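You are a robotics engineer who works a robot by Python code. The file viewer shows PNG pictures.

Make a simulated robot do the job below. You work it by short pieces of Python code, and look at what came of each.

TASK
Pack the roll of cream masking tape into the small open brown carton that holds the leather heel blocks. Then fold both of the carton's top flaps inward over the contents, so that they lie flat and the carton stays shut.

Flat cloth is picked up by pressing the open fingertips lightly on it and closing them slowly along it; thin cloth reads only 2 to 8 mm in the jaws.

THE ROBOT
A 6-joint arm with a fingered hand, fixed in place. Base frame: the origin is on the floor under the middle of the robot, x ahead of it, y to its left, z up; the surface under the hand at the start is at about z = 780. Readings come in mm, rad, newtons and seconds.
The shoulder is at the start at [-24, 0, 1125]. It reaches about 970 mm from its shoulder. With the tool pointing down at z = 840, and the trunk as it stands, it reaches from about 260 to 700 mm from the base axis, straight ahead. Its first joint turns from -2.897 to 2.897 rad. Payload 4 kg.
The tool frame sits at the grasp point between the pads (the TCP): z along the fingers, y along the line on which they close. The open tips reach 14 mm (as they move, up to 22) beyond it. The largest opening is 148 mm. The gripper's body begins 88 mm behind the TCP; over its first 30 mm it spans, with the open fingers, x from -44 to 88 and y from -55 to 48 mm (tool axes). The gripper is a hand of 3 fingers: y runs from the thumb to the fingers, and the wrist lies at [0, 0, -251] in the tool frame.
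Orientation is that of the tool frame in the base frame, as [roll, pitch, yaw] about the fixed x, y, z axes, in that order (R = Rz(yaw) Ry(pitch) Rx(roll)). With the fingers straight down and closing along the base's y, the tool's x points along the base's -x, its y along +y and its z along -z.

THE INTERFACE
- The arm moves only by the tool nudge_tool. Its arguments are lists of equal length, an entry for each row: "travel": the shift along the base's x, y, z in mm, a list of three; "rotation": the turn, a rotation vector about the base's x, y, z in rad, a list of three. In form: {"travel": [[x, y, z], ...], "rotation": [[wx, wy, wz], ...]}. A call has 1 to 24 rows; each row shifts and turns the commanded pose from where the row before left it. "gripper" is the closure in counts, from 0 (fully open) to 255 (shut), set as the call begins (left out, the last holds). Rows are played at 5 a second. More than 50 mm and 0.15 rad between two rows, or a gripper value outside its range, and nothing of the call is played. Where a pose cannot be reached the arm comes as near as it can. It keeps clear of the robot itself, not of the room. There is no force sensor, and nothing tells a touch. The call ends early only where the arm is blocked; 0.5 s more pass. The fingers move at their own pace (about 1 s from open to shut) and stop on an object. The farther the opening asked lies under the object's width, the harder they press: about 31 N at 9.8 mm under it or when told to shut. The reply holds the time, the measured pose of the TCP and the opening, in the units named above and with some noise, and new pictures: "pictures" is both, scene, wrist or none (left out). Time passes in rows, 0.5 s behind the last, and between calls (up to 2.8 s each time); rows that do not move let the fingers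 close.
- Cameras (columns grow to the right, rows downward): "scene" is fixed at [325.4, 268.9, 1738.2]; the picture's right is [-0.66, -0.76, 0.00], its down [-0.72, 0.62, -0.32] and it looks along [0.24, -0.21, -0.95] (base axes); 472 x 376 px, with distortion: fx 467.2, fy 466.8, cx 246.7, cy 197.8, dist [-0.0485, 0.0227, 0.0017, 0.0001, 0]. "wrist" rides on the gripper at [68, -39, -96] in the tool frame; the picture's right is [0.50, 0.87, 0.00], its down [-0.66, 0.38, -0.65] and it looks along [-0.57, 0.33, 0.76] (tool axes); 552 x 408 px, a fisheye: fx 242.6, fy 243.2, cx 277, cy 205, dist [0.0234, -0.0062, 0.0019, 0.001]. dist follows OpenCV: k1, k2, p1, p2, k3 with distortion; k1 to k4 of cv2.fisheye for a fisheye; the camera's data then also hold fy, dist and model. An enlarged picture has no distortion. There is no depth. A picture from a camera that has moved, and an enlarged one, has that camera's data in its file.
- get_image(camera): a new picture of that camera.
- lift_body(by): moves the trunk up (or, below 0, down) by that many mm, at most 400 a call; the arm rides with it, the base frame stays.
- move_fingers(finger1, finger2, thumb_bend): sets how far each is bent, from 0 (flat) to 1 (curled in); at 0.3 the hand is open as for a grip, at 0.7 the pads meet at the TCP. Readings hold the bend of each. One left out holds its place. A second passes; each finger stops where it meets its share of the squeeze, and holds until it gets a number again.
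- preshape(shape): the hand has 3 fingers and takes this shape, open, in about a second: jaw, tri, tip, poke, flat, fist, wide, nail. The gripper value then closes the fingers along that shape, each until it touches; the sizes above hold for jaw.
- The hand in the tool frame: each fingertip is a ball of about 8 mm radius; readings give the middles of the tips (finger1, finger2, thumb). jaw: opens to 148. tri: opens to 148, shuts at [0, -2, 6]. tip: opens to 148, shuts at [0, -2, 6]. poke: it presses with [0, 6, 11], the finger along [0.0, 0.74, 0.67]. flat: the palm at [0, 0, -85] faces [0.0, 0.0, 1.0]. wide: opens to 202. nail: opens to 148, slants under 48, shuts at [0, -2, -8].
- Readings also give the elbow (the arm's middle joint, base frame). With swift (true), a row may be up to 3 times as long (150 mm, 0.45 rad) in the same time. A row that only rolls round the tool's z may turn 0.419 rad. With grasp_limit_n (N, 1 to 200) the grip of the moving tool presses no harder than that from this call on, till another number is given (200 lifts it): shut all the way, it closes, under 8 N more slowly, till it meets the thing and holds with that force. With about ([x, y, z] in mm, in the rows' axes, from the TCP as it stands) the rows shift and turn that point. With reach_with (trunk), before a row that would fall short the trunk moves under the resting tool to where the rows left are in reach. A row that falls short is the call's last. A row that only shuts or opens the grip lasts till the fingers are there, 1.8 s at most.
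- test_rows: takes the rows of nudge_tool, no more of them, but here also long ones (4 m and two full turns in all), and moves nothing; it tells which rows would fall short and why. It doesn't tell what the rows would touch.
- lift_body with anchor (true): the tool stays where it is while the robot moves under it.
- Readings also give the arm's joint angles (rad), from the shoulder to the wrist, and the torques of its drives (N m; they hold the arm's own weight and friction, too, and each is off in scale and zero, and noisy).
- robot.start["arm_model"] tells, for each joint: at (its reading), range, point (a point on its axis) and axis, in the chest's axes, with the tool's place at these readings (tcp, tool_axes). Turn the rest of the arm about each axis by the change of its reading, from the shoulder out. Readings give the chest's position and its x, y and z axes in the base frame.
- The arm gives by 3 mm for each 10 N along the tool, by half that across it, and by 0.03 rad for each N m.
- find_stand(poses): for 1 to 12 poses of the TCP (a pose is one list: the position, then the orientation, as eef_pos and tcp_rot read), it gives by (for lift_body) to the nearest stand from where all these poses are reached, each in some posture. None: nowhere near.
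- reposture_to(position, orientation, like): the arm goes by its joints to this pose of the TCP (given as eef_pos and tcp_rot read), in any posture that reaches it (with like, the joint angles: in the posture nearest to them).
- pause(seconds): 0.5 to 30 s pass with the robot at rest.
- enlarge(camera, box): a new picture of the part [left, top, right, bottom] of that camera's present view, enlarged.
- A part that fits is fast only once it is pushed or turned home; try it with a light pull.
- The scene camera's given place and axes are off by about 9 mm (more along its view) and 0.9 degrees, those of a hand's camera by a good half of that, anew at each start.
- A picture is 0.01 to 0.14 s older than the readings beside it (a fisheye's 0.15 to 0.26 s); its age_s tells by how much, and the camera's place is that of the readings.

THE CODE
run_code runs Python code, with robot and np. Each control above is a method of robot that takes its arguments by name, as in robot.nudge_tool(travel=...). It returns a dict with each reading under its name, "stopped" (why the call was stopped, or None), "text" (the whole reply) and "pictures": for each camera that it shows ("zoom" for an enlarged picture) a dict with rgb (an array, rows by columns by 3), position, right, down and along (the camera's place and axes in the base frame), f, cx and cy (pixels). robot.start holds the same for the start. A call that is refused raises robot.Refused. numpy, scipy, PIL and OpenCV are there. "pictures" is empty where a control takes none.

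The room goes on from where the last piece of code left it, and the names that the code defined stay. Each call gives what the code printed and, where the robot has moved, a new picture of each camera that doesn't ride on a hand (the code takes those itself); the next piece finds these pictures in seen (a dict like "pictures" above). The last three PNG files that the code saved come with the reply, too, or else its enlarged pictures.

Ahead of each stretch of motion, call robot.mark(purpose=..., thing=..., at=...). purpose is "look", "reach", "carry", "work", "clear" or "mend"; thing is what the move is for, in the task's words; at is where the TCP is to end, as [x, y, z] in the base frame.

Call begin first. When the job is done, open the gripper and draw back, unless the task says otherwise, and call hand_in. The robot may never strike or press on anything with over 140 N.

Request:
begin()

```text
The code runs in /workdir/runs/start0.
time: 0.0
eef_pos: [483.8, -86.0, 1176.3]
tcp_rot: [-3.141, -0.002, 3.141]
finger_gap: 147.9
shape: jaw
bend: [0.3, 0.3, 0.3]
fingertips: [[71.1, 41.2, 6.7], [-70.7, 41.2, 5.1], [0.0, -81.5, 6.3]]
joint angles: [0.185, 0.234, 0.0, 1.417, 0.024, 1.36, -1.759]
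joint torques: [-0.9, -16.94, 0.59, -7.21, 0.03, -0.16, 0.01]
elbow: [142.0, -23.4, 1462.4]
trunk travel left (down, up): [-275.0, 42.0]
chest position: [-54.1, -0.2, 1128.5]
chest axes: [[0.9912, -0.0004, -0.1322], [0.0004, 1.0, 0.0], [0.1322, -0.0001, 0.9912]]
at 0 s; pictures: scene
```

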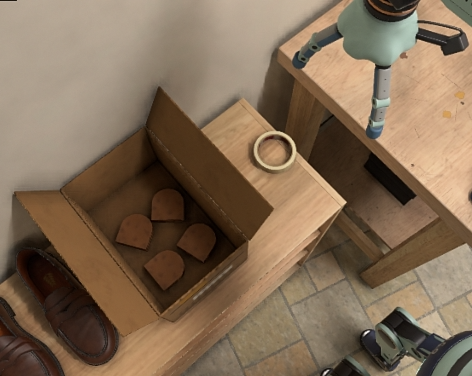

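```python
from PIL import Image
import json
print(robot.start.keys())
for k,v in robot.start.items():
    if k!='pictures': print(k, v)
print({c:{k:(v if k!='rgb' else v.shape) for k,v in p.items()} for c,p in robot.start['pictures'].items()})
w=robot.get_image(camera='wrist')
print(w['text'])
W0=w['pictures']['wrist']
print({k:(v if k!='rgb' else v.shape) for k,v in W0.items()})
Image.fromarray(W0['rgb']).resize((1104,816),Image.LANCZOS).save('w0.png')
s=robot.get_image(camera='scene'); S0=s['pictures']['scene']
Image.fromarray(S0['rgb']).resize((1416,1128),Image.LANCZOS).save('s0.png')
```

```text
dict_keys(['stopped', 'text', 'time', 'eef_pos', 'tcp_rot', 'finger_gap', 'shape', 'bend', 'fingertips', 'joint angles', 'joint torques', 'elbow', 'trunk travel left (down, up)', 'chest position', 'chest axes', 'pictures', 'arm_model'])
stopped None
text time: 0.0
eef_pos: [483.8, -86.0, 1176.3]
tcp_rot: [-3.141, -0.002, 3.141]
finger_gap: 147.9
shape: jaw
bend: [0.3, 0.3, 0.3]
fingertips: [[71.1, 41.2, 6.7], [-70.7, 41.2, 5.1], [0.0, -81.5, 6.3]]
joint angles: [0.185, 0.234, 0.0, 1.417, 0.024, 1.36, -1.759]
joint torques: [-0.9, -16.94, 0.59, -7.21, 0.03, -0.16, 0.01]
elbow: [142.0, -23.4, 1462.4]
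trunk travel left (down, up): [-275.0, 42.0]
chest position: [-54.1, -0.2, 1128.5]
chest axes: [[0.9912, -0.0004, -0.1322], [0.0004, 1.0, 0.0], [0.1322, -0.0001, 0.9912]]
time 0.0
eef_pos [483.8, -86.0, 1176.3]
tcp_rot [-3.141, -0.002, 3.141]
finger_gap 147.9
shape jaw
bend [0.3, 0.3, 0.3]
fingertips [[71.1, 41.2, 6.7], [-70.7, 41.2, 5.1], [0.0, -81.5, 6.3]]
joint angles [0.185, 0.234, 0.0, 1.417, 0.024, 1.36, -1.759]
joint torques [-0.9, -16.94, 0.59, -7.21, 0.03, -0.16, 0.01]
elbow [142.0, -23.4, 1462.4]
trunk travel left (down, up) [-275.0, 42.0]
chest position [-54.1, -0.2, 1128.5]
chest axes [[0.9912, -0.0004, -0.1322], [0.0004, 1.0, 0.0], [0.1322, -0.0001, 0.9912]]
arm_model {'at': [0.18518, 0.23405, 0.0, 1.41668, 0.02496, 1.35961, -1.75912], 'range': [[-2.86234, 2.86234], [-1.46608, 2.05949], [0.0, 0.0], [0.03491, 2.56563], [-2.86234, 2.86234], [-2.00713, 2.00713], [-3.00197, 3.00197]], 'point': [[30.0, 0.0, -167.5], [30.0, 0.0, 0.0], [55.6, -4.8, 109.3], [151.7, -22.8, 355.4], [263.1, -43.6, 384.4], [493.3, -86.8, 365.6], [502.6, -86.8, 296.2]], 'axis': [[0.0, 0.0, -1.0], [0.184, 0.9829, 0.0], [0.0, 0.0, 0.0], [0.184, 0.9829, 0.0], [0.9798, -0.1835, -0.08], [0.186, 0.9822, 0.0249], [0.133, 0.0, -0.9911]], 'slides': [False, False, False, False, False, False, False], 'tcp': [526.7, -86.8, 117.2], 'tool_axes': [[-0.9911, 0.0004, -0.133], [0.0004, 1.0, 0.0], [0.133, 0.0, -0.9911]]}
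{'scene': {'position': array([ 325.4,  268.9, 1738.2]), 'right': array([-0.6552, -0.7555,  0.    ]), 'down': array([-0.7162,  0.6212, -0.3181]), 'along': array([ 0.2403, -0.2084, -0.9481]), 'f': 467.2, 'cx': 246.7, 'cy': 197.8, 'fy': 466.8, 'dist': array([-0.0485,  0.0227,  0.0017,  0.0001,  0.    ]), 'model': 'radial', 'age_s': 0.051, 'rgb': (376, 472, 3)}, 'wrist': {'position': array([ 416.3, -127.4, 1272.4]), 'right': array([-0.4982,  0.867 , -0.0009]), 'down': array([0.6555, 0.3773, 0.6542]), 'along': array([ 0.5676,  0.3253, -0.7563]), 'f': 242.6, 'cx': 277.0, 'cy': 205.0, 'fy': 243.2, 'dist': array([ 0.0234, -0.0062,  0.0019,  0.001 ]), 'model': 'fisheye', 'age_s': 0.215, 'rgb': (408, 552, 3)}}
taken
{'position': array([ 416.3, -127.4, 1272.4]), 'right': array([-0.4982,  0.867 , -0.0009]), 'down': array([0.6555, 0.3773, 0.6542]), 'along': array([ 0.5676,  0.3253, -0.7563]), 'f': 242.6, 'cx': 277.0, 'cy': 205.0, 'fy': 243.2, 'dist': array([ 0.0234, -0.0062,  0.0019,  0.001 ]), 'model': 'fisheye', 'age_s': 0.215, 'rgb': (408, 552, 3)}
at 0 s; pictures: w0.png, s0.png
```

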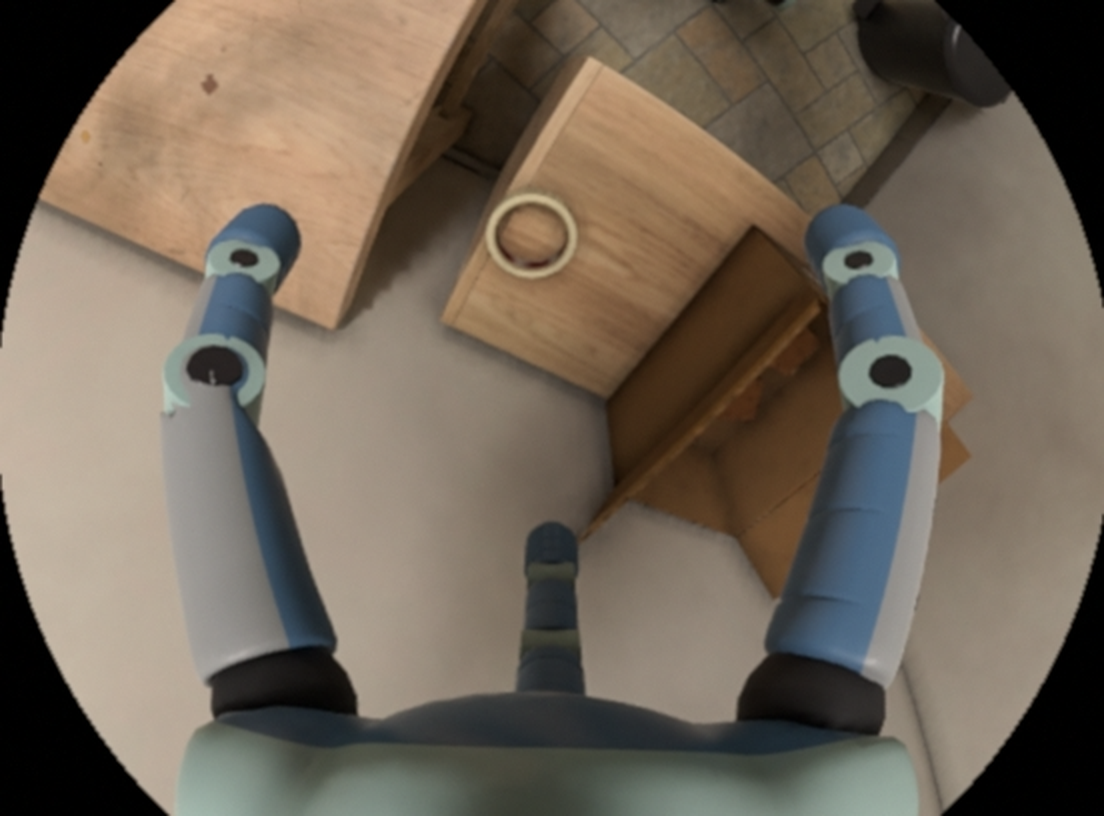

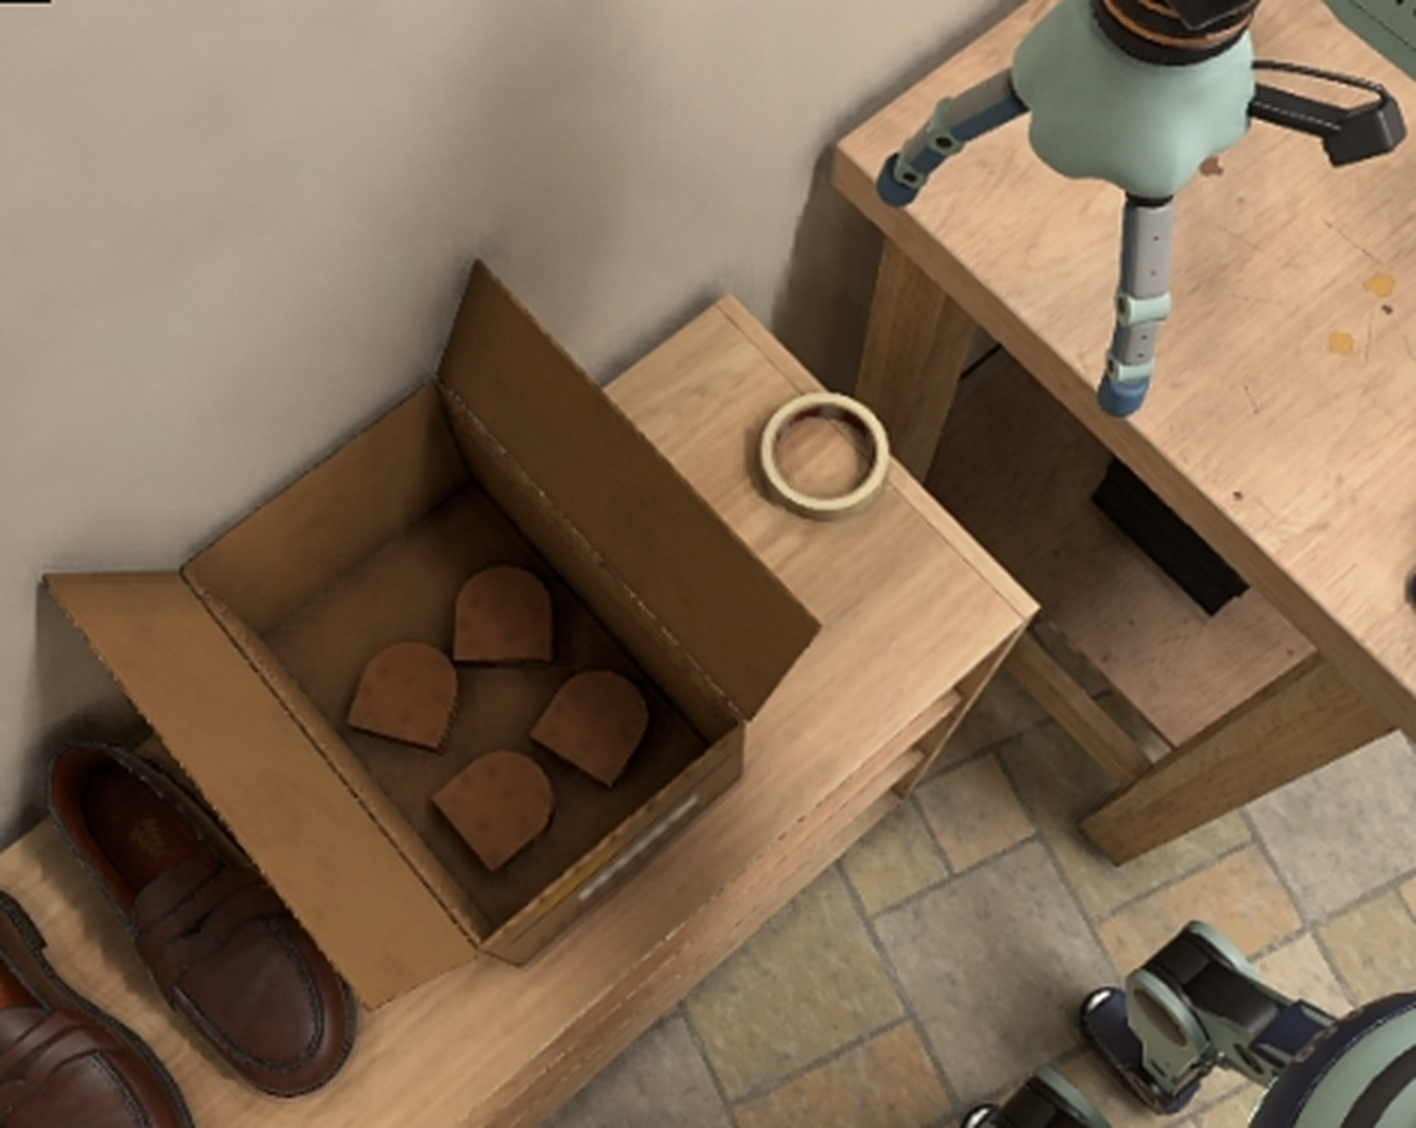

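```python
import cv2
from scipy.spatial.transform import Rotation as Rot
def ray(P,u,v):
    m=P.get('model')
    fx=P['f']; fy=P.get('fy',fx)
    K=np.array([[fx,0,P['cx']],[0,fy,P['cy']],[0,0,1.]])
    pt=np.array([[[u,v]]],float)
    if m=='fisheye':
        xd=(u-P['cx'])/fx; yd=(v-P['cy'])/fy; td=np.hypot(xd,yd); k=P['dist']; t=td
        for _ in range(20):
            f=t*(1+k[0]*t**2+k[1]*t**4+k[2]*t**6+k[3]*t**8)-td
            t-=f/(1+3*k[0]*t**2+5*k[1]*t**4+7*k[2]*t**6+9*k[3]*t**8)
        s=np.sin(t)/max(td,1e-9); d=np.array([xd*s,yd*s,np.cos(t)])
    elif m=='radial':
        x,y=cv2.undistortPoints(pt,K,np.array(P['dist'],float))[0,0]; d=np.array([x,y,1.])
    else:
        d=np.array([(u-P['cx'])/fx,(v-P['cy'])/fy,1.])
    D=d[0]*np.array(P['right'])+d[1]*np.array(P['down'])+d[2]*np.array(P['along'])
    return np.array(P['position'],float),D/np.linalg.norm(D)
def proj(P,X):
    X=np.array(X,float)-P['position']; c=np.array([X@P['right'],X@P['down'],X@P['along']])
    fx=P['f']; fy=P.get('fy',fx); m=P.get('model')
    if m=='fisheye':
        r=np.hypot(c[0],c[1]); t=np.arctan2(r,c[2]); k=P['dist']
        td=t*(1+k[0]*t**2+k[1]*t**4+k[2]*t**6+k[3]*t**8)
        return np.array([P['cx']+fx*td*c[0]/r,P['cy']+fy*td*c[1]/r])
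    x,y=c[0]/c[2],c[1]/c[2]
    if m=='radial':
        k1,k2,p1,p2,k3=P['dist']; r2=x*x+y*y; q=1+k1*r2+k2*r2**2+k3*r2**3
        x,y=x*q+2*p1*x*y+p2*(r2+2*x*x), y*q+p1*(r2+2*y*y)+2*p2*x*y
    return np.array([P['cx']+fx*x,P['cy']+fy*y])
def onz(P,u,v,z):
    o,d=ray(P,u,v); return o+d*(z-o[2])/d[2]
def tri(*obs):
    A=np.zeros((3,3)); b=np.zeros(3); rs=[]
    for P,u,v in obs:
        o,d=ray(P,u,v); M=np.eye(3)-np.outer(d,d); A+=M; b+=M@o; rs.append((o,M))
    X=np.linalg.solve(A,b)
    return X.round(1),[round(float(np.linalg.norm(M@(X-o))),1) for o,M in rs]
np.set_printoptions(suppress=True,precision=3)
Z={}
def zoom(name,cam,box):
    r=robot.enlarge(camera=cam,box=box); P=r['pictures']['zoom']; Z[name]=P
    Image.fromarray(P['rgb']).save(name+'.png'); print(name,{k:(v if k!='rgb' else v.shape) for k,v in P.items()}); return P
zoom('zs_box','scene',[0,70,290,350])
zoom('zs_tape','scene',[225,85,355,215])
zoom('zw_all','wrist',[200,10,500,310])
```

```text
zs_box {'position': array([ 325.4,  268.9, 1738.2]), 'right': array([-0.655, -0.755,  0.   ]), 'down': array([-0.716,  0.621, -0.318]), 'along': array([ 0.24 , -0.208, -0.948]), 'f': 618.1, 'cx': 335.1, 'cy': 172.1, 'age_s': 0.051, 'rgb': (376, 472, 3)}
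zs_tape {'position': array([ 325.4,  268.9, 1738.2]), 'right': array([-0.655, -0.755,  0.   ]), 'down': array([-0.716,  0.621, -0.318]), 'along': array([ 0.24 , -0.208, -0.948]), 'f': 1343.2, 'cx': 110.5, 'cy': 326.8, 'age_s': 0.051, 'rgb': (376, 472, 3)}
zw_all {'position': array([ 416.3, -127.4, 1272.4]), 'right': array([-0.498,  0.867, -0.001]), 'down': array([0.655, 0.377, 0.654]), 'along': array([ 0.568,  0.325, -0.756]), 'f': 197.1, 'cx': 129.1, 'cy': 422.5, 'age_s': 0.215, 'rgb': (552, 552, 3)}
at 0 s; pictures: zs_box.png, zs_tape.png, zw_all.png
```

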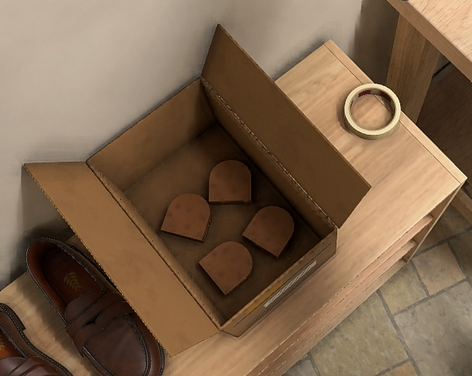

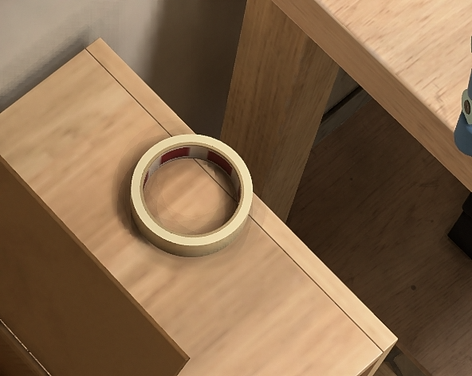

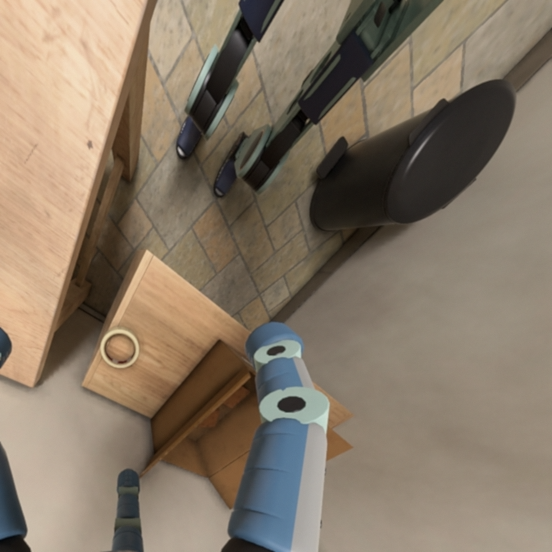

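```python
s3=lambda U,V:(S0,(U+.5)/3-.5,(V+.5)/3-.5)
w2=lambda U,V:(W0,(U+.5)/2-.5,(V+.5)/2-.5)
print('bench far corner',tri(s3(729,294),w2(443,321)))
print('bench near corner',tri(s3(1040,606),w2(591,57)))
print('table corner',tri(s3(836,147),w2(334,329)))
print('tape top',tri(s3(825,451),w2(531,235)))
print('flapR far tip',tri(s3(479,259),w2(582,539)))
print('flapR near tip',tri(s3(821,626),w2(822,300)))
print('box far R top',tri(s3(436,376),w2(630,502)))
print('box far L top',tri(s3(181,570),w2(736,536)))
print('flapL far tip',tri(s3(42,576),w2(775,598)))
print('flapL near tip',tri(s3(370,1008),w2(971,456)))
print('inner bottom far L',tri(s3(258,635),w2(718,452)))
def crop(P,box,sc,name):
    im=Image.fromarray(P['rgb']).crop(box); im=im.resize((im.width*sc,im.height*sc),Image.LANCZOS); im.save(name)
zoom('a','scene',[120,70,220,150])
zoom('b','scene',[200,180,300,280])
zoom('c','wrist',[280,90,440,310])
```

```text
bench far corner (array([ 762.7, -101.8,  750.1]), [11.8, 11.8])
bench near corner (array([408.3, -97.6, 792.3]), [11.6, 11.6])
table corner (array([ 774.9, -217.4,  831.2]), [7.9, 7.9])
tape top (array([598.7, -59.8, 782.7]), [12.7, 12.7])
flapR far tip (array([ 763.9,   93.7, 1004.6]), [12.0, 12.0])
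flapR near tip (array([ 453.9,   88.7, 1015.6]), [12.6, 12.6])
box far R top (array([749.2, 150. , 946.4]), [12.2, 12.2])
box far L top (array([760.6, 344.4, 924.6]), [10.0, 10.0])
flapL far tip (array([ 762.6,  397.8, 1009.6]), [9.9, 9.9])
flapL near tip (array([ 456.8,  391.2, 1015.3]), [8.7, 8.7])
inner bottom far L (array([754.1, 343. , 779.8]), [17.0, 17.0])
a {'position': array([ 325.4,  268.9, 1738.2]), 'right': array([-0.655, -0.755,  0.   ]), 'down': array([-0.716,  0.621, -0.318]), 'along': array([ 0.24 , -0.208, -0.948]), 'f': 2166.4, 'cx': 594.0, 'cy': 598.1, 'age_s': 0.051, 'rgb': (376, 472, 3)}
b {'position': array([ 325.4,  268.9, 1738.2]), 'right': array([-0.655, -0.755,  0.   ]), 'down': array([-0.716,  0.621, -0.318]), 'along': array([ 0.24 , -0.208, -0.948]), 'f': 1755.3, 'cx': 223.5, 'cy': 66.8, 'age_s': 0.051, 'rgb': (376, 472, 3)}
c {'position': array([ 416.3, -127.4, 1272.4]), 'right': array([-0.498,  0.867, -0.001]), 'down': array([0.655, 0.377, 0.654]), 'along': array([ 0.568,  0.325, -0.756]), 'f': 480.3, 'cx': 66.2, 'cy': 290.6, 'age_s': 0.215, 'rgb': (552, 552, 3)}
at 0 s; pictures: a.png, b.png, c.png
```

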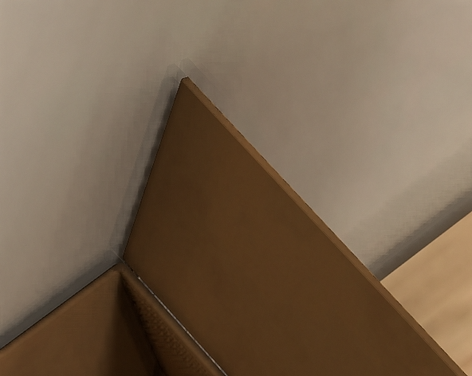

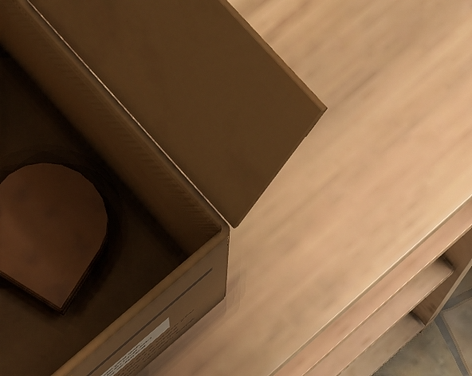

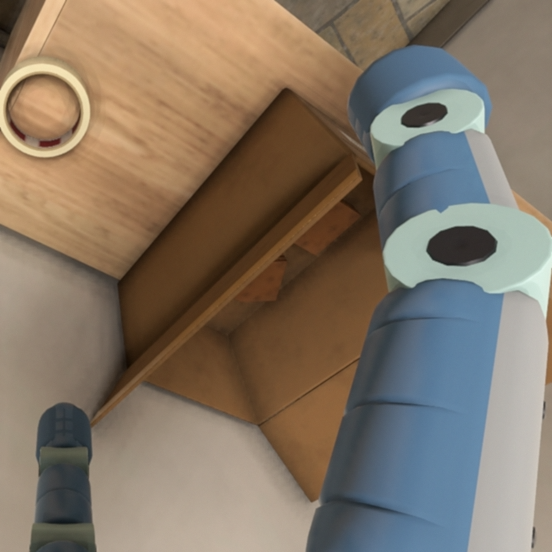

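```python
def toolR(r): return Rot.from_euler('xyz',r['tcp_rot']).as_matrix()
def tips(r): return np.array(r['eef_pos'])+np.array(r['fingertips'])@toolR(r).T
T0=tips(robot.start); print(T0)
from PIL import ImageDraw
def show(P,name,pts=(),sc=2,box=None):
    im=Image.fromarray(P['rgb']); 
    if box is None: box=(0,0,im.width,im.height)
    im=im.crop(box); im=im.resize((im.width*sc,im.height*sc),Image.LANCZOS); d=ImageDraw.Draw(im)
    for X in pts:
        u,v=proj(P,X); U=(u-box[0]+.5)*sc-.5; V=(v-box[1]+.5)*sc-.5
        d.ellipse([U-2,V-2,U+2,V+2],outline=(255,0,0))
    im.save(name+'.png')
print([proj(S0,t) for t in T0],[proj(W0,t) for t in T0])
P=zoom('tips','scene',[270,20,420,150]); show(P,'tips',T0)
show(W0,'wt',T0,sc=2)
```

```text
[[ 412.711  -44.762 1169.718]
 [ 554.514  -44.845 1171.034]
 [ 483.739 -167.504 1170.048]]
[array([380.358, 141.016]), array([308.087,  71.869]), array([403.235,  56.933])] [array([424.74 , 127.757]), array([280.641, 277.054]), array([137.807, 127.577])]
tips {'position': array([ 325.4,  268.9, 1738.2]), 'right': array([-0.655, -0.755,  0.   ]), 'down': array([-0.716,  0.621, -0.318]), 'along': array([ 0.24 , -0.208, -0.948]), 'f': 1324.2, 'cx': -46.0, 'cy': 511.8, 'age_s': 0.051, 'rgb': (376, 472, 3)}
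at 0 s; pictures: tips.png, wt.png
```

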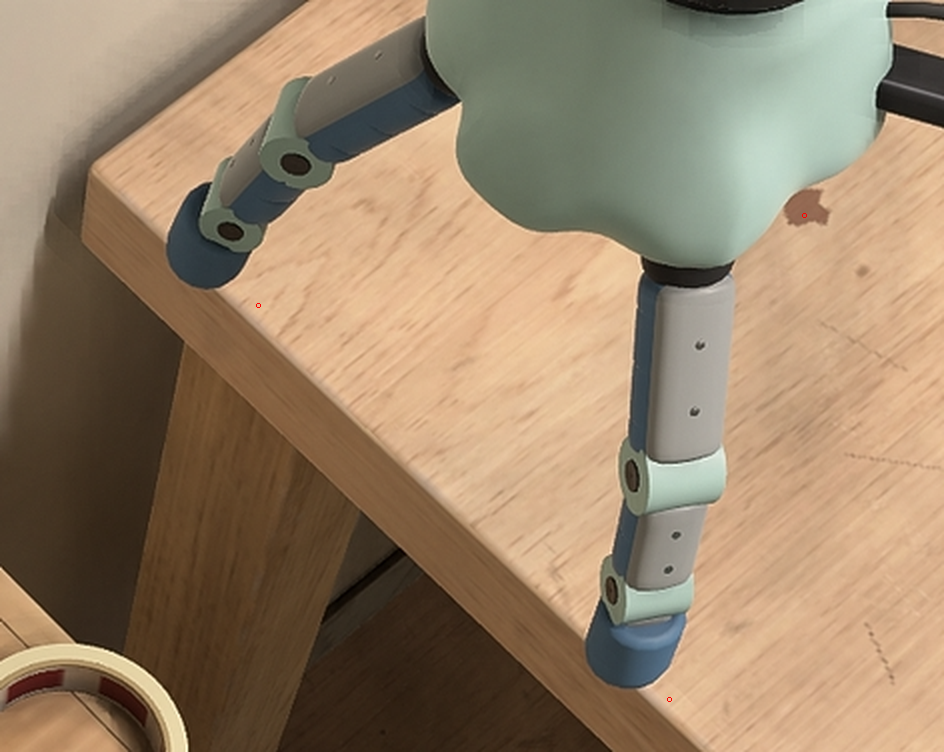

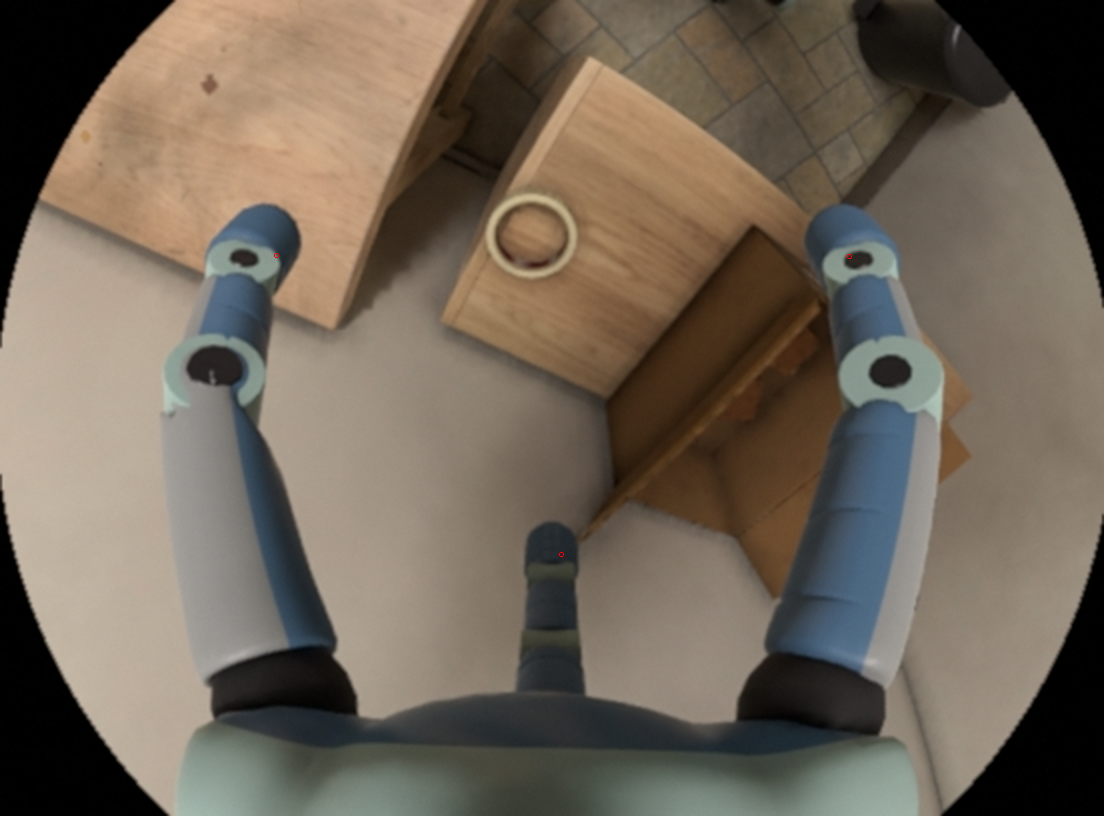

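```python
def grid(P,name,sc=2,step=50):
    im=Image.fromarray(P['rgb']); im=im.resize((im.width*sc,im.height*sc),Image.LANCZOS); im.save(name+'.png'); return im
a=zoom('wt1','wrist',[95,85,175,165]); b=zoom('wt2','wrist',[380,85,460,165]); c=zoom('wt3','wrist',[240,235,320,315])
im=Image.new('RGB',(552*3,552))
for i,P in enumerate((a,b,c)): im.paste(Image.fromarray(P['rgb']),(552*i,0))
im.save('wtips.png')
d=zoom('wl','wrist',[150,15,330,195]); grid(d,'wl')
e=zoom('wr','wrist',[280,100,500,320]); grid(e,'wr')
```

```text
wt1 {'position': array([ 416.3, -127.4, 1272.4]), 'right': array([-0.498,  0.867, -0.001]), 'down': array([0.655, 0.377, 0.654]), 'along': array([ 0.568,  0.325, -0.756]), 'f': 969.3, 'cx': 987.3, 'cy': 685.8, 'age_s': 0.215, 'rgb': (552, 552, 3)}
wt2 {'position': array([ 416.3, -127.4, 1272.4]), 'right': array([-0.498,  0.867, -0.001]), 'down': array([0.655, 0.377, 0.654]), 'along': array([ 0.568,  0.325, -0.756]), 'f': 962.3, 'cx': -436.9, 'cy': 683.8, 'age_s': 0.215, 'rgb': (552, 552, 3)}
wt3 {'position': array([ 416.3, -127.4, 1272.4]), 'right': array([-0.498,  0.867, -0.001]), 'down': array([0.655, 0.377, 0.654]), 'along': array([ 0.568,  0.325, -0.756]), 'f': 1512.8, 'cx': 255.3, 'cy': -187.6, 'age_s': 0.215, 'rgb': (552, 552, 3)}
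wl {'position': array([ 416.3, -127.4, 1272.4]), 'right': array([-0.498,  0.867, -0.001]), 'down': array([0.655, 0.377, 0.654]), 'along': array([ 0.568,  0.325, -0.756]), 'f': 520.8, 'cx': 395.8, 'cy': 573.5, 'age_s': 0.215, 'rgb': (552, 552, 3)}
wr {'position': array([ 416.3, -127.4, 1272.4]), 'right': array([-0.498,  0.867, -0.001]), 'down': array([0.655, 0.377, 0.654]), 'along': array([ 0.568,  0.325, -0.756]), 'f': 390.9, 'cx': -5.1, 'cy': 260.8, 'age_s': 0.215, 'rgb': (552, 552, 3)}
at 0 s; pictures: wtips.png, wl.png, wr.png
```

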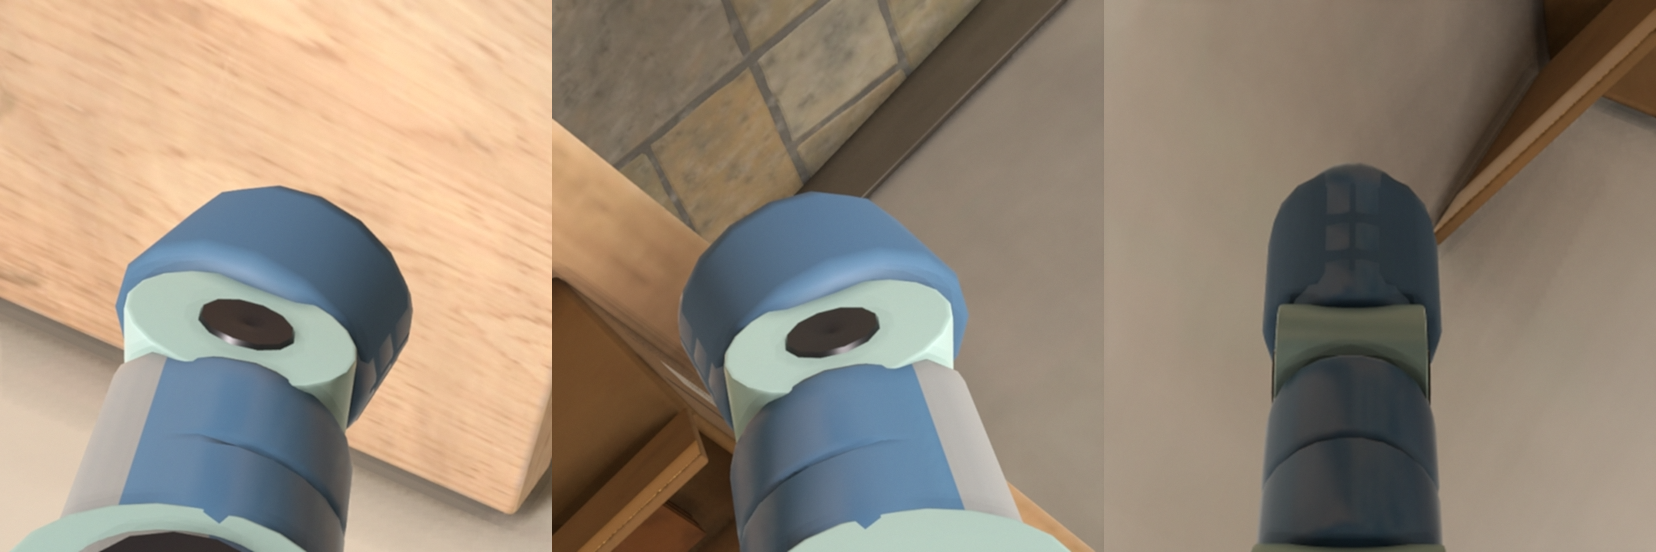

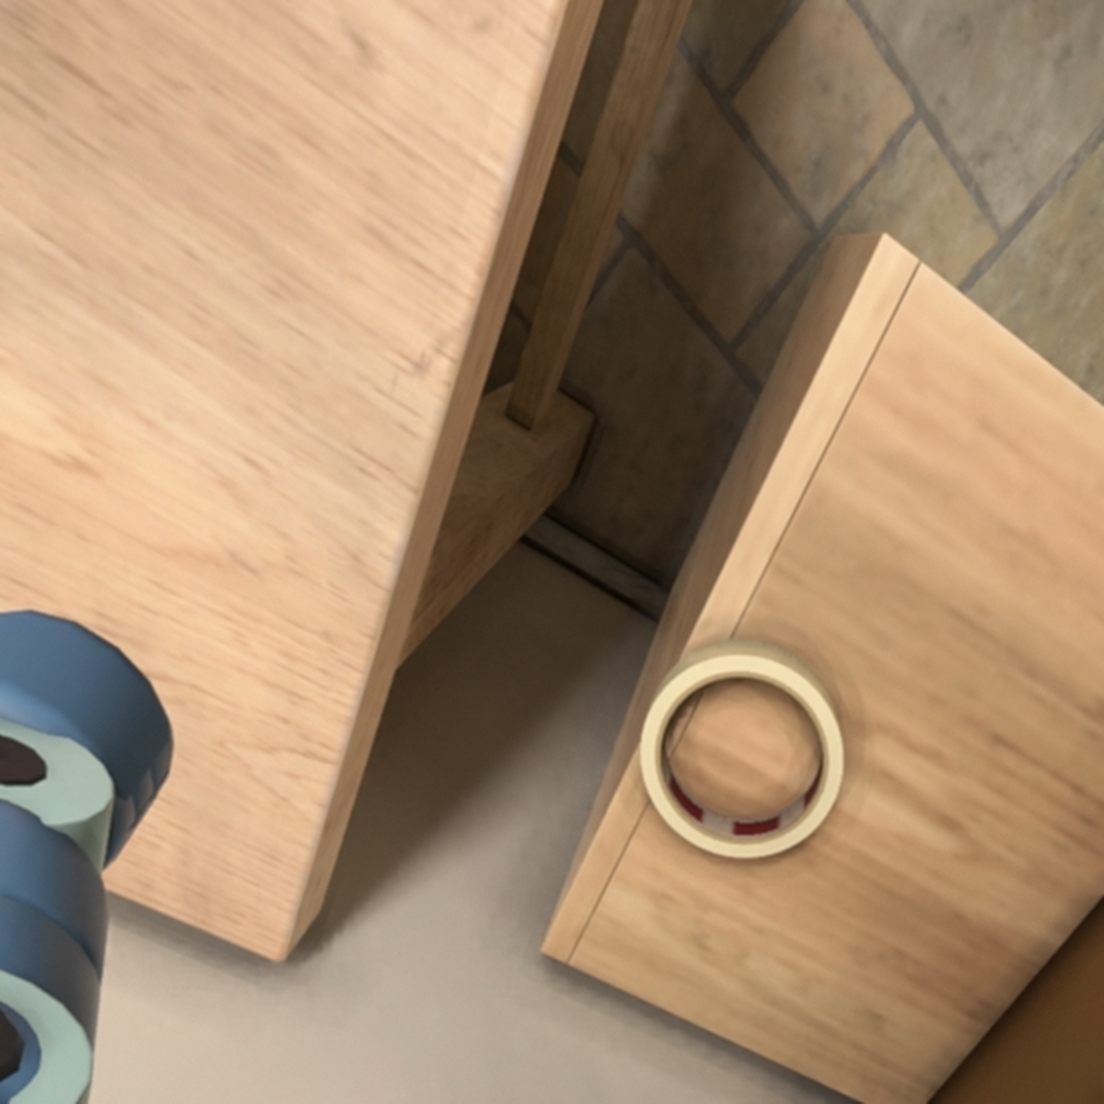

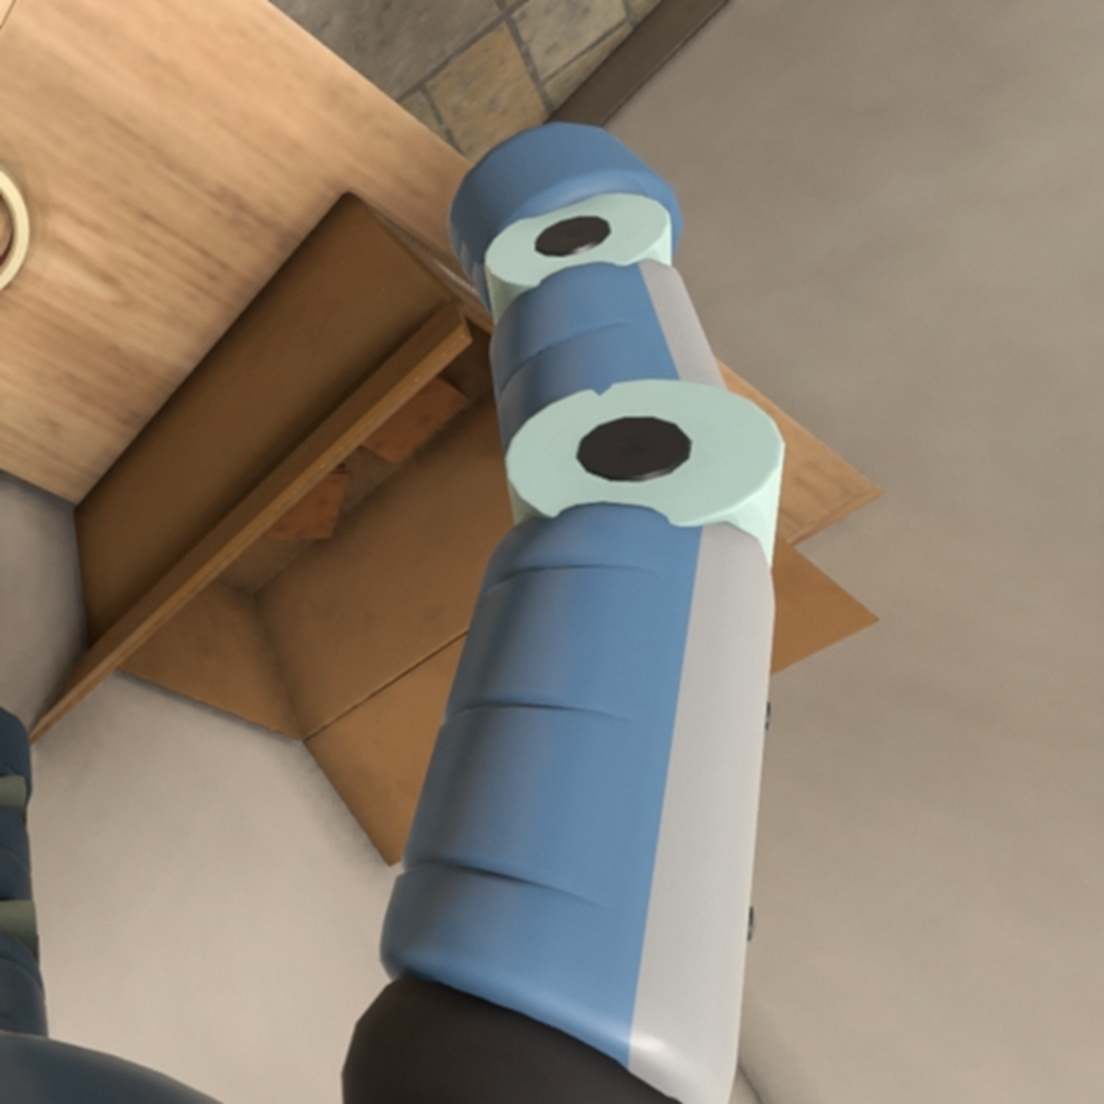

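```python
grid(zoom('s1','scene',[215,30,365,220]),'s1')
grid(zoom('s2','scene',[0,160,190,345]),'s2')
grid(zoom('s3','scene',[220,190,440,376]),'s3')
```

```text
s1 {'position': array([ 325.4,  268.9, 1738.2]), 'right': array([-0.655, -0.755,  0.   ]), 'down': array([-0.716,  0.621, -0.318]), 'along': array([ 0.24 , -0.208, -0.948]), 'f': 915.6, 'cx': 150.2, 'cy': 332.6, 'age_s': 0.051, 'rgb': (376, 472, 3)}
s2 {'position': array([ 325.4,  268.9, 1738.2]), 'right': array([-0.655, -0.755,  0.   ]), 'down': array([-0.716,  0.621, -0.318]), 'along': array([ 0.24 , -0.208, -0.948]), 'f': 936.9, 'cx': 508.1, 'cy': 77.2, 'age_s': 0.051, 'rgb': (376, 472, 3)}
s3 {'position': array([ 325.4,  268.9, 1738.2]), 'right': array([-0.655, -0.755,  0.   ]), 'down': array([-0.716,  0.621, -0.318]), 'along': array([ 0.24 , -0.208, -0.948]), 'f': 934.0, 'cx': 67.3, 'cy': 16.0, 'age_s': 0.051, 'rgb': (376, 472, 3)}
at 0 s; pictures: s1.png, s2.png, s3.png
```

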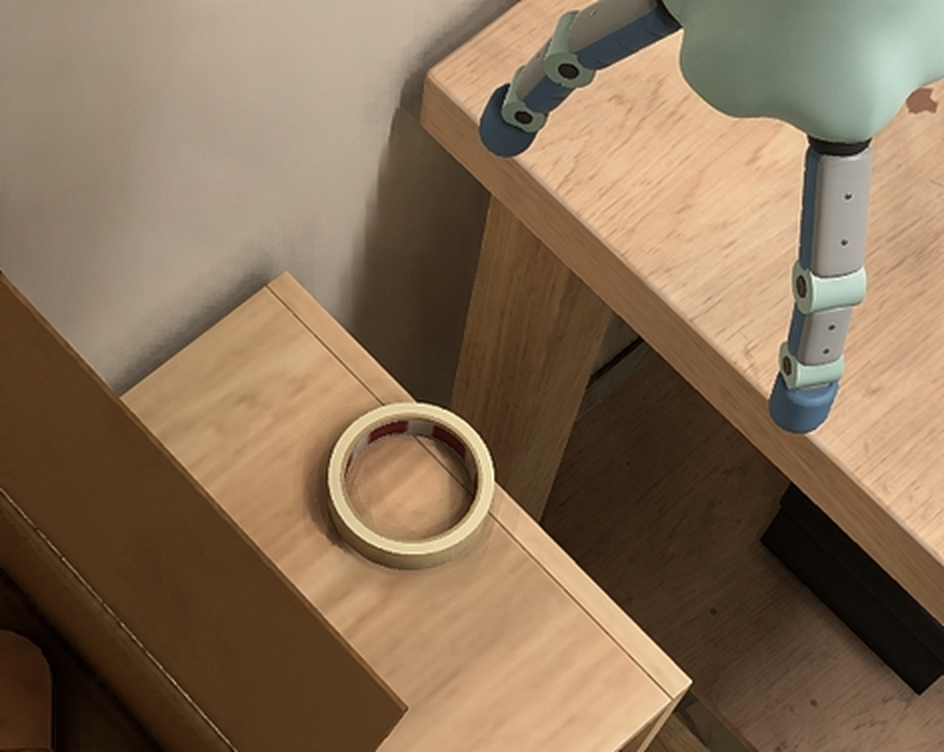

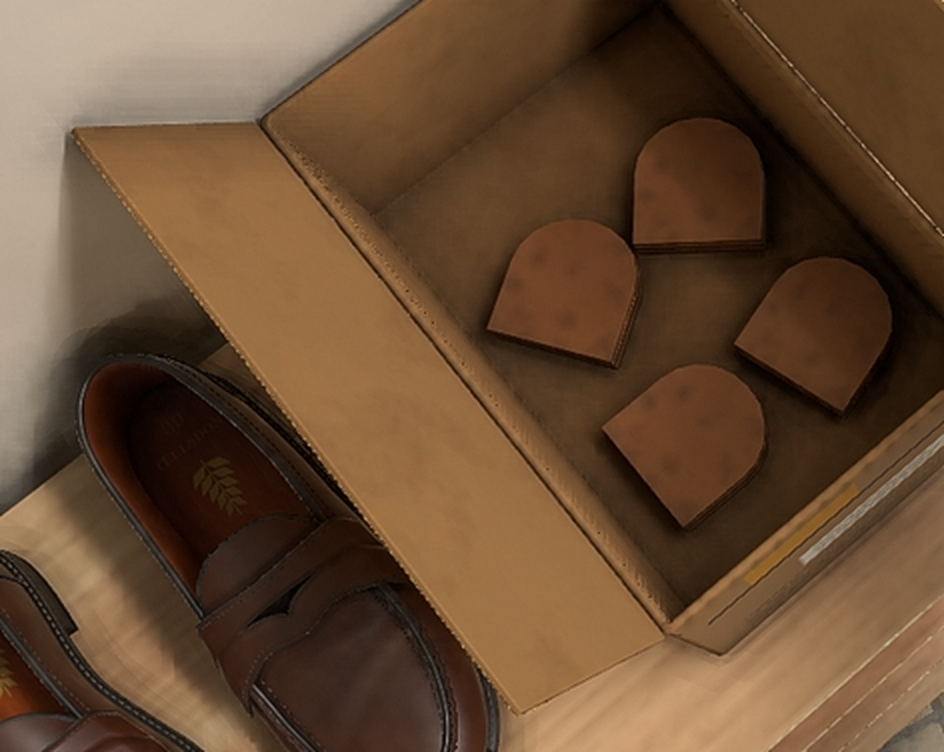

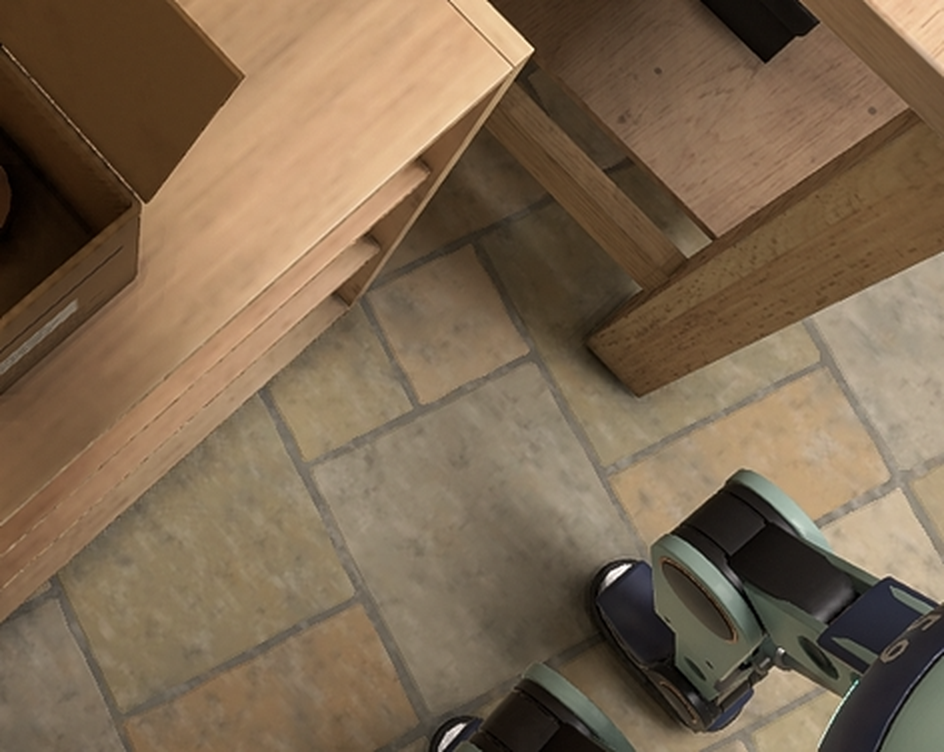

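```python
from scipy.optimize import least_squares
h=lambda n,U,V:(Z[n],(U+.5)/2-.5,(V+.5)/2-.5)
o1=lambda n,U,V:(Z[n],U,V)
# each picture carries a tag: 's' or 'w' and the tool pose when it was taken
def tag(P,cam,r=None):
    P['cam']=cam
    if cam=='w': P['Rt']=toolR(r)
    return P
for n in ['zs_box','zs_tape','a','b','tips','s1','s2','s3']: tag(Z[n],'s')
for n in ['zw_all','c','wt1','wt2','wt3','wl','wr']: tag(Z[n],'w',robot.start)
tag(S0,'s'); tag(W0,'w',robot.start)
def corr(P,x):
    Q=dict(P)
    if P['cam']=='s': dt=x[0:3]; dR=Rot.from_rotvec(x[3:6]).as_matrix()
    else: dt=P['Rt']@x[6:9]; dR=Rot.from_rotvec(P['Rt']@x[9:12]).as_matrix()
    Q['position']=P['position']+dt
    for k in('right','down','along'): Q[k]=dR@P[k]
    return Q
PTS={ # name: (obs, zconstraint)
'benchFar':([h('s1',287,271),h('wl',541,951)],'b'),
'benchFar2':([h('s1',266,286),h('wl',568,963)],'b'),
'benchNear':([h('s1',692,682),h('wl',885,233)],'b'),
'benchNear2':([h('s1',673,700),h('wl',920,262)],'b'),
'tableCorner':([h('s1',427,74),h('wl',283,962)],None),
'stain':([h('tips',806,208),w2(209,84)],None),
'tapeTop':([h('s1',412,478),h('wl',742,756)],None),
'f1':([h('s3',418,410),h('wl',920,113)],0),
'f2':([h('s3',308,466),h('wl',1003,238)],0),
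'f4':([h('s3',474,241),h('wl',727,97)],0),
'flapRfar':([o1('a',183,78),h('wr',29,745)],None),
'flapRnear':([o1('b',322,112),h('wr',472,340)],None),
'boxFarL':([h('s2',262,122),h('wr',304,741)],None),
'flapLfar':([h('s2',74,130),h('wr',391,866)],None),
'flapLnear':([h('s2',518,712),h('wr',879,620)],None),
'boxNearRbot':([o1('b',225,298),h('wr',348,192)],'b'),
}
KNOWN=[(T0[1],h('tips',204,254),1.5),(T0[0],h('tips',628,655),1.5),(T0[2],o1('wt1',292,298),1.5),(T0[0],o1('wt2',245,302),1.5),(T0[1],o1('wt3',249,240),1.5)]
def solve(PTS,KNOWN,x0=None,verbose=True):
    names=list(PTS)
    X0=np.concatenate([tri(*PTS[n][0])[0] for n in names])
    def res(v):
        x=v[:12]; zb=v[12]; r=[]
        al=S0['along']
        r+=[x[0:3]@S0['right']/4.5,x[0:3]@S0['down']/4.5,x[0:3]@al/7]; r+=list(x[3:6]/0.0095); r+=list(x[6:9]/3); r+=list(x[9:12]/0.0055); r.append((zb-780)/4)
        for i,n in enumerate(names):
            X=v[13+3*i:16+3*i]
            for P,u,vv in PTS[n][0]:
                o,d=ray(corr(P,x),u,vv); e=np.cross(X-o,d); dist=np.linalg.norm(X-o)
                r+=list(e/(0.4+dist*0.0012))
            zc=PTS[n][1]
            if zc=='b': r.append((X[2]-zb)/0.3)
            elif zc is not None: r.append((X[2]-zc)/2)
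        for X,(P,u,vv),s in KNOWN:
            o,d=ray(corr(P,x),u,vv); r+=list(np.cross(X-o,d)/s)
        return np.array(r)
    v0=np.concatenate([np.zeros(12),[780],X0])
    sol=least_squares(res,v0,x_scale=np.concatenate([[5]*3,[.01]*3,[3]*3,[.005]*3,[4],np.ones(len(X0))*3]),loss='soft_l1',f_scale=2)
    v=sol.x; C=np.linalg.inv(sol.jac.T@sol.jac); sd=np.sqrt(np.diag(C))
    out={}
    if verbose: print('cost',sol.cost,'x',v[:13],'sd',sd[:13])
    for i,n in enumerate(names):
        out[n]=v[13+3*i:16+3*i]
        if verbose: print(n,out[n].round(1),'sd',sd[13+3*i:16+3*i].round(1),tri(*[(corr(P,v[:12]),u,vv) for P,u,vv in PTS[n][0]])[1])
    return v[:12],v[12],out
CAL,ZB,G=solve(PTS,KNOWN)
```

```text
cost 8.047902794529737 x [ -4.072  -3.231  -6.945   0.001   0.014  -0.007  -0.756   3.395  -0.78
  -0.001  -0.003  -0.    781.435] sd [2.984 3.344 3.804 0.004 0.004 0.005 1.078 1.178 1.29  0.004 0.004 0.004
 2.509]
benchFar [734.3 -98.  781.4] sd [2.9 2.3 2.5] [0.1, 0.1]
benchFar2 [734.4 -82.5 781.4] sd [2.9 2.3 2.5] [0.2, 0.2]
benchNear [399.1 -97.2 781.4] sd [2.1 2.  2.5] [0.0, 0.0]
benchNear2 [399.2 -82.1 781.4] sd [2.1 2.  2.5] [0.4, 0.4]
tableCorner [ 733.4 -198.7  878. ] sd [4.  2.4 5.1] [0.1, 0.1]
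stain [ 545.  -394.6  873.4] sd [ 7.5 16.5 23.3] [0.2, 0.2]
tapeTop [581.5 -56.7 801.6] sd [2.4 2.  4.6] [1.0, 1.0]
f1 [289.2 -70.9  -0.1] sd [5.3 5.2 2. ] [0.6, 0.6]
f2 [318.8  40.8   0.2] sd [5.3 5.2 2. ] [0.9, 0.9]
f4 [ 365.3 -220.5   -0.1] sd [5.3 5.2 2. ] [1.2, 1.2]
flapRfar [ 744.7   89.6 1019. ] sd [2.7 2.1 2.6] [0.0, 0.0]
flapRnear [ 447.6   91.1 1020.3] sd [1.4 1.8 2.2] [0.2, 0.2]
boxFarL [742.1 334.3 937.5] sd [3.1 3.3 3.3] [0.3, 0.3]
flapLfar [ 744.8  385.5 1019.6] sd [3.1 3.5 3.1] [0.5, 0.5]
flapLnear [ 449.   385.8 1020.4] sd [2.4 3.3 2.7] [0.3, 0.3]
boxNearRbot [447.7 144.2 781.4] sd [2.3 2.6 2.5] [1.0, 1.0]
at 0 s; pictures: none, as the robot has not moved
```

```python
def Cz(ob,z): 
    P,u,v=ob; return onz(corr(P,CAL),u,v,z).round(1)
def Cx(ob,x,ax=0):
    P,u,v=ob; o,d=ray(corr(P,CAL),u,v); return (o+d*(x-o[ax])/d[ax]).round(1)
print('nearR top', Cx(o1('b',229,228),447.7), Cx(o1('b',229,228),144.2,1))
print('nearL bot', Cz(h('s2',722,656),ZB)); print('nearL top', Cx(h('s2',667,633),448),Cz(h('s2',667,633),937.5))
print('farR top',Cz(o1('a',120,259),937.5))
print('farR bot', Cz(h('wr',76,505),ZB))
print('inner bottom', Cz(h('s2',372,213),ZB+4),Cz(h('s2',660,5),ZB+4))
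print('heel corners',[Cz(h('s2',*p),ZB+24) for p in [(634,245),(765,240),(700,118),(487,327),(612,362),(585,219),(735,344),(840,410),(860,268),(603,428),(684,526),(740,385)]])
for z in (799,801.6,805):
    print(z,'scene outer',[Cz(h('s1',*p),z) for p in [(329,478),(495,478),(412,403),(412,553)]])
    print(z,'wrist outer',[Cz(h('wl',*p),z) for p in [(640,756),(843,756),(742,655),(742,857)]])
print('inner',[Cz(h('wl',*p),801.6) for p in [(662,756),(823,756),(742,677),(742,836)]])
print('tape bottom near edge',Cz(h('s1',412,569),ZB))
grid(zoom('tz','scene',[243,123,307,183]),'tz'); tag(Z['tz'],'s')
grid(zoom('tw','wrist',[235,88,295,148]),'tw'); tag(Z['tw'],'w',robot.start)
grid(zoom('cn','scene',[140,280,200,340]),'cn'); tag(Z['cn'],'s');
```

```text
nearR top [447.7 142.  945.5] [445.4 144.2 959.6]
nearL bot [447.7 335.6 781.4]
nearL top [448.  334.8 943.7] [449.  335.4 937.5]
farR top [744.  140.2 937.5]
farR bot [737.2 140.2 781.4]
inner bottom [743.6 332.8 785.4] [737.3 146.9 785.4]
heel corners [array([633. , 240.9, 805.4]), array([591. , 189. , 805.4]), array([664.6, 173. , 805.4]), array([647.8, 322.6, 805.4]), array([592.2, 286.3, 805.4]), array([660.4, 251.3, 805.4]), array([558.9, 234.3, 805.4]), array([498.4, 216. , 805.4]), array([547.7, 161.9, 805.4]), array([568.8, 309.9, 805.4]), array([504.7, 309.5, 805.4]), array([541. , 245.5, 805.4])]
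799 scene outer [array([613.9, -23.3, 799. ]), array([553.5, -92.6, 799. ]), array([617.5, -88.8, 799. ]), array([550.8, -27.9, 799. ])]
799 wrist outer [array([605. , -96.5, 799. ]), array([559. , -16.5, 799. ]), array([543.8, -76.6, 799. ]), array([625.1, -33.2, 799. ])]
801.6 scene outer [array([613.1, -22.5, 801.6]), array([552.8, -91.6, 801.6]), array([616.7, -87.8, 801.6]), array([550.2, -27.1, 801.6])]
801.6 wrist outer [array([604. , -96.6, 801.6]), array([558.2, -17.1, 801.6]), array([543.1, -76.9, 801.6]), array([624. , -33.7, 801.6])]
805 scene outer [array([612. , -21.4, 805. ]), array([552. , -90.3, 805. ]), array([615.6, -86.5, 805. ]), array([549.3, -26. , 805. ])]
805 wrist outer [array([602.6, -96.8, 805. ]), array([557.2, -17.8, 805. ]), array([542.2, -77.2, 805. ]), array([622.5, -34.3, 805. ])]
inner [array([599. , -88. , 801.6]), array([562.7, -24.9, 801.6]), array([551. , -72.7, 801.6]), array([614.6, -38.7, 801.6])]
tape bottom near edge [548.1 -27.  781.4]
tz {'position': array([ 325.4,  268.9, 1738.2]), 'right': array([-0.655, -0.755,  0.   ]), 'down': array([-0.716,  0.621, -0.318]), 'along': array([ 0.24 , -0.208, -0.948]), 'f': 2917.3, 'cx': 58.7, 'cy': 468.7, 'age_s': 0.051, 'rgb': (376, 472, 3)}
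tw {'position': array([ 416.3, -127.4, 1272.4]), 'right': array([-0.498,  0.867, -0.001]), 'down': array([0.655, 0.377, 0.654]), 'along': array([ 0.568,  0.325, -0.756]), 'f': 1931.7, 'cx': 380.4, 'cy': 1012.3, 'age_s': 0.215, 'rgb': (552, 552, 3)}
cn {'position': array([ 325.4,  268.9, 1738.2]), 'right': array([-0.655, -0.755,  0.   ]), 'down': array([-0.716,  0.621, -0.318]), 'along': array([ 0.24 , -0.208, -0.948]), 'f': 2900.8, 'cx': 714.0, 'cy': -511.4, 'age_s': 0.051, 'rgb': (376, 472, 3)}
at 0 s; pictures: tz.png, tw.png, cn.png
```

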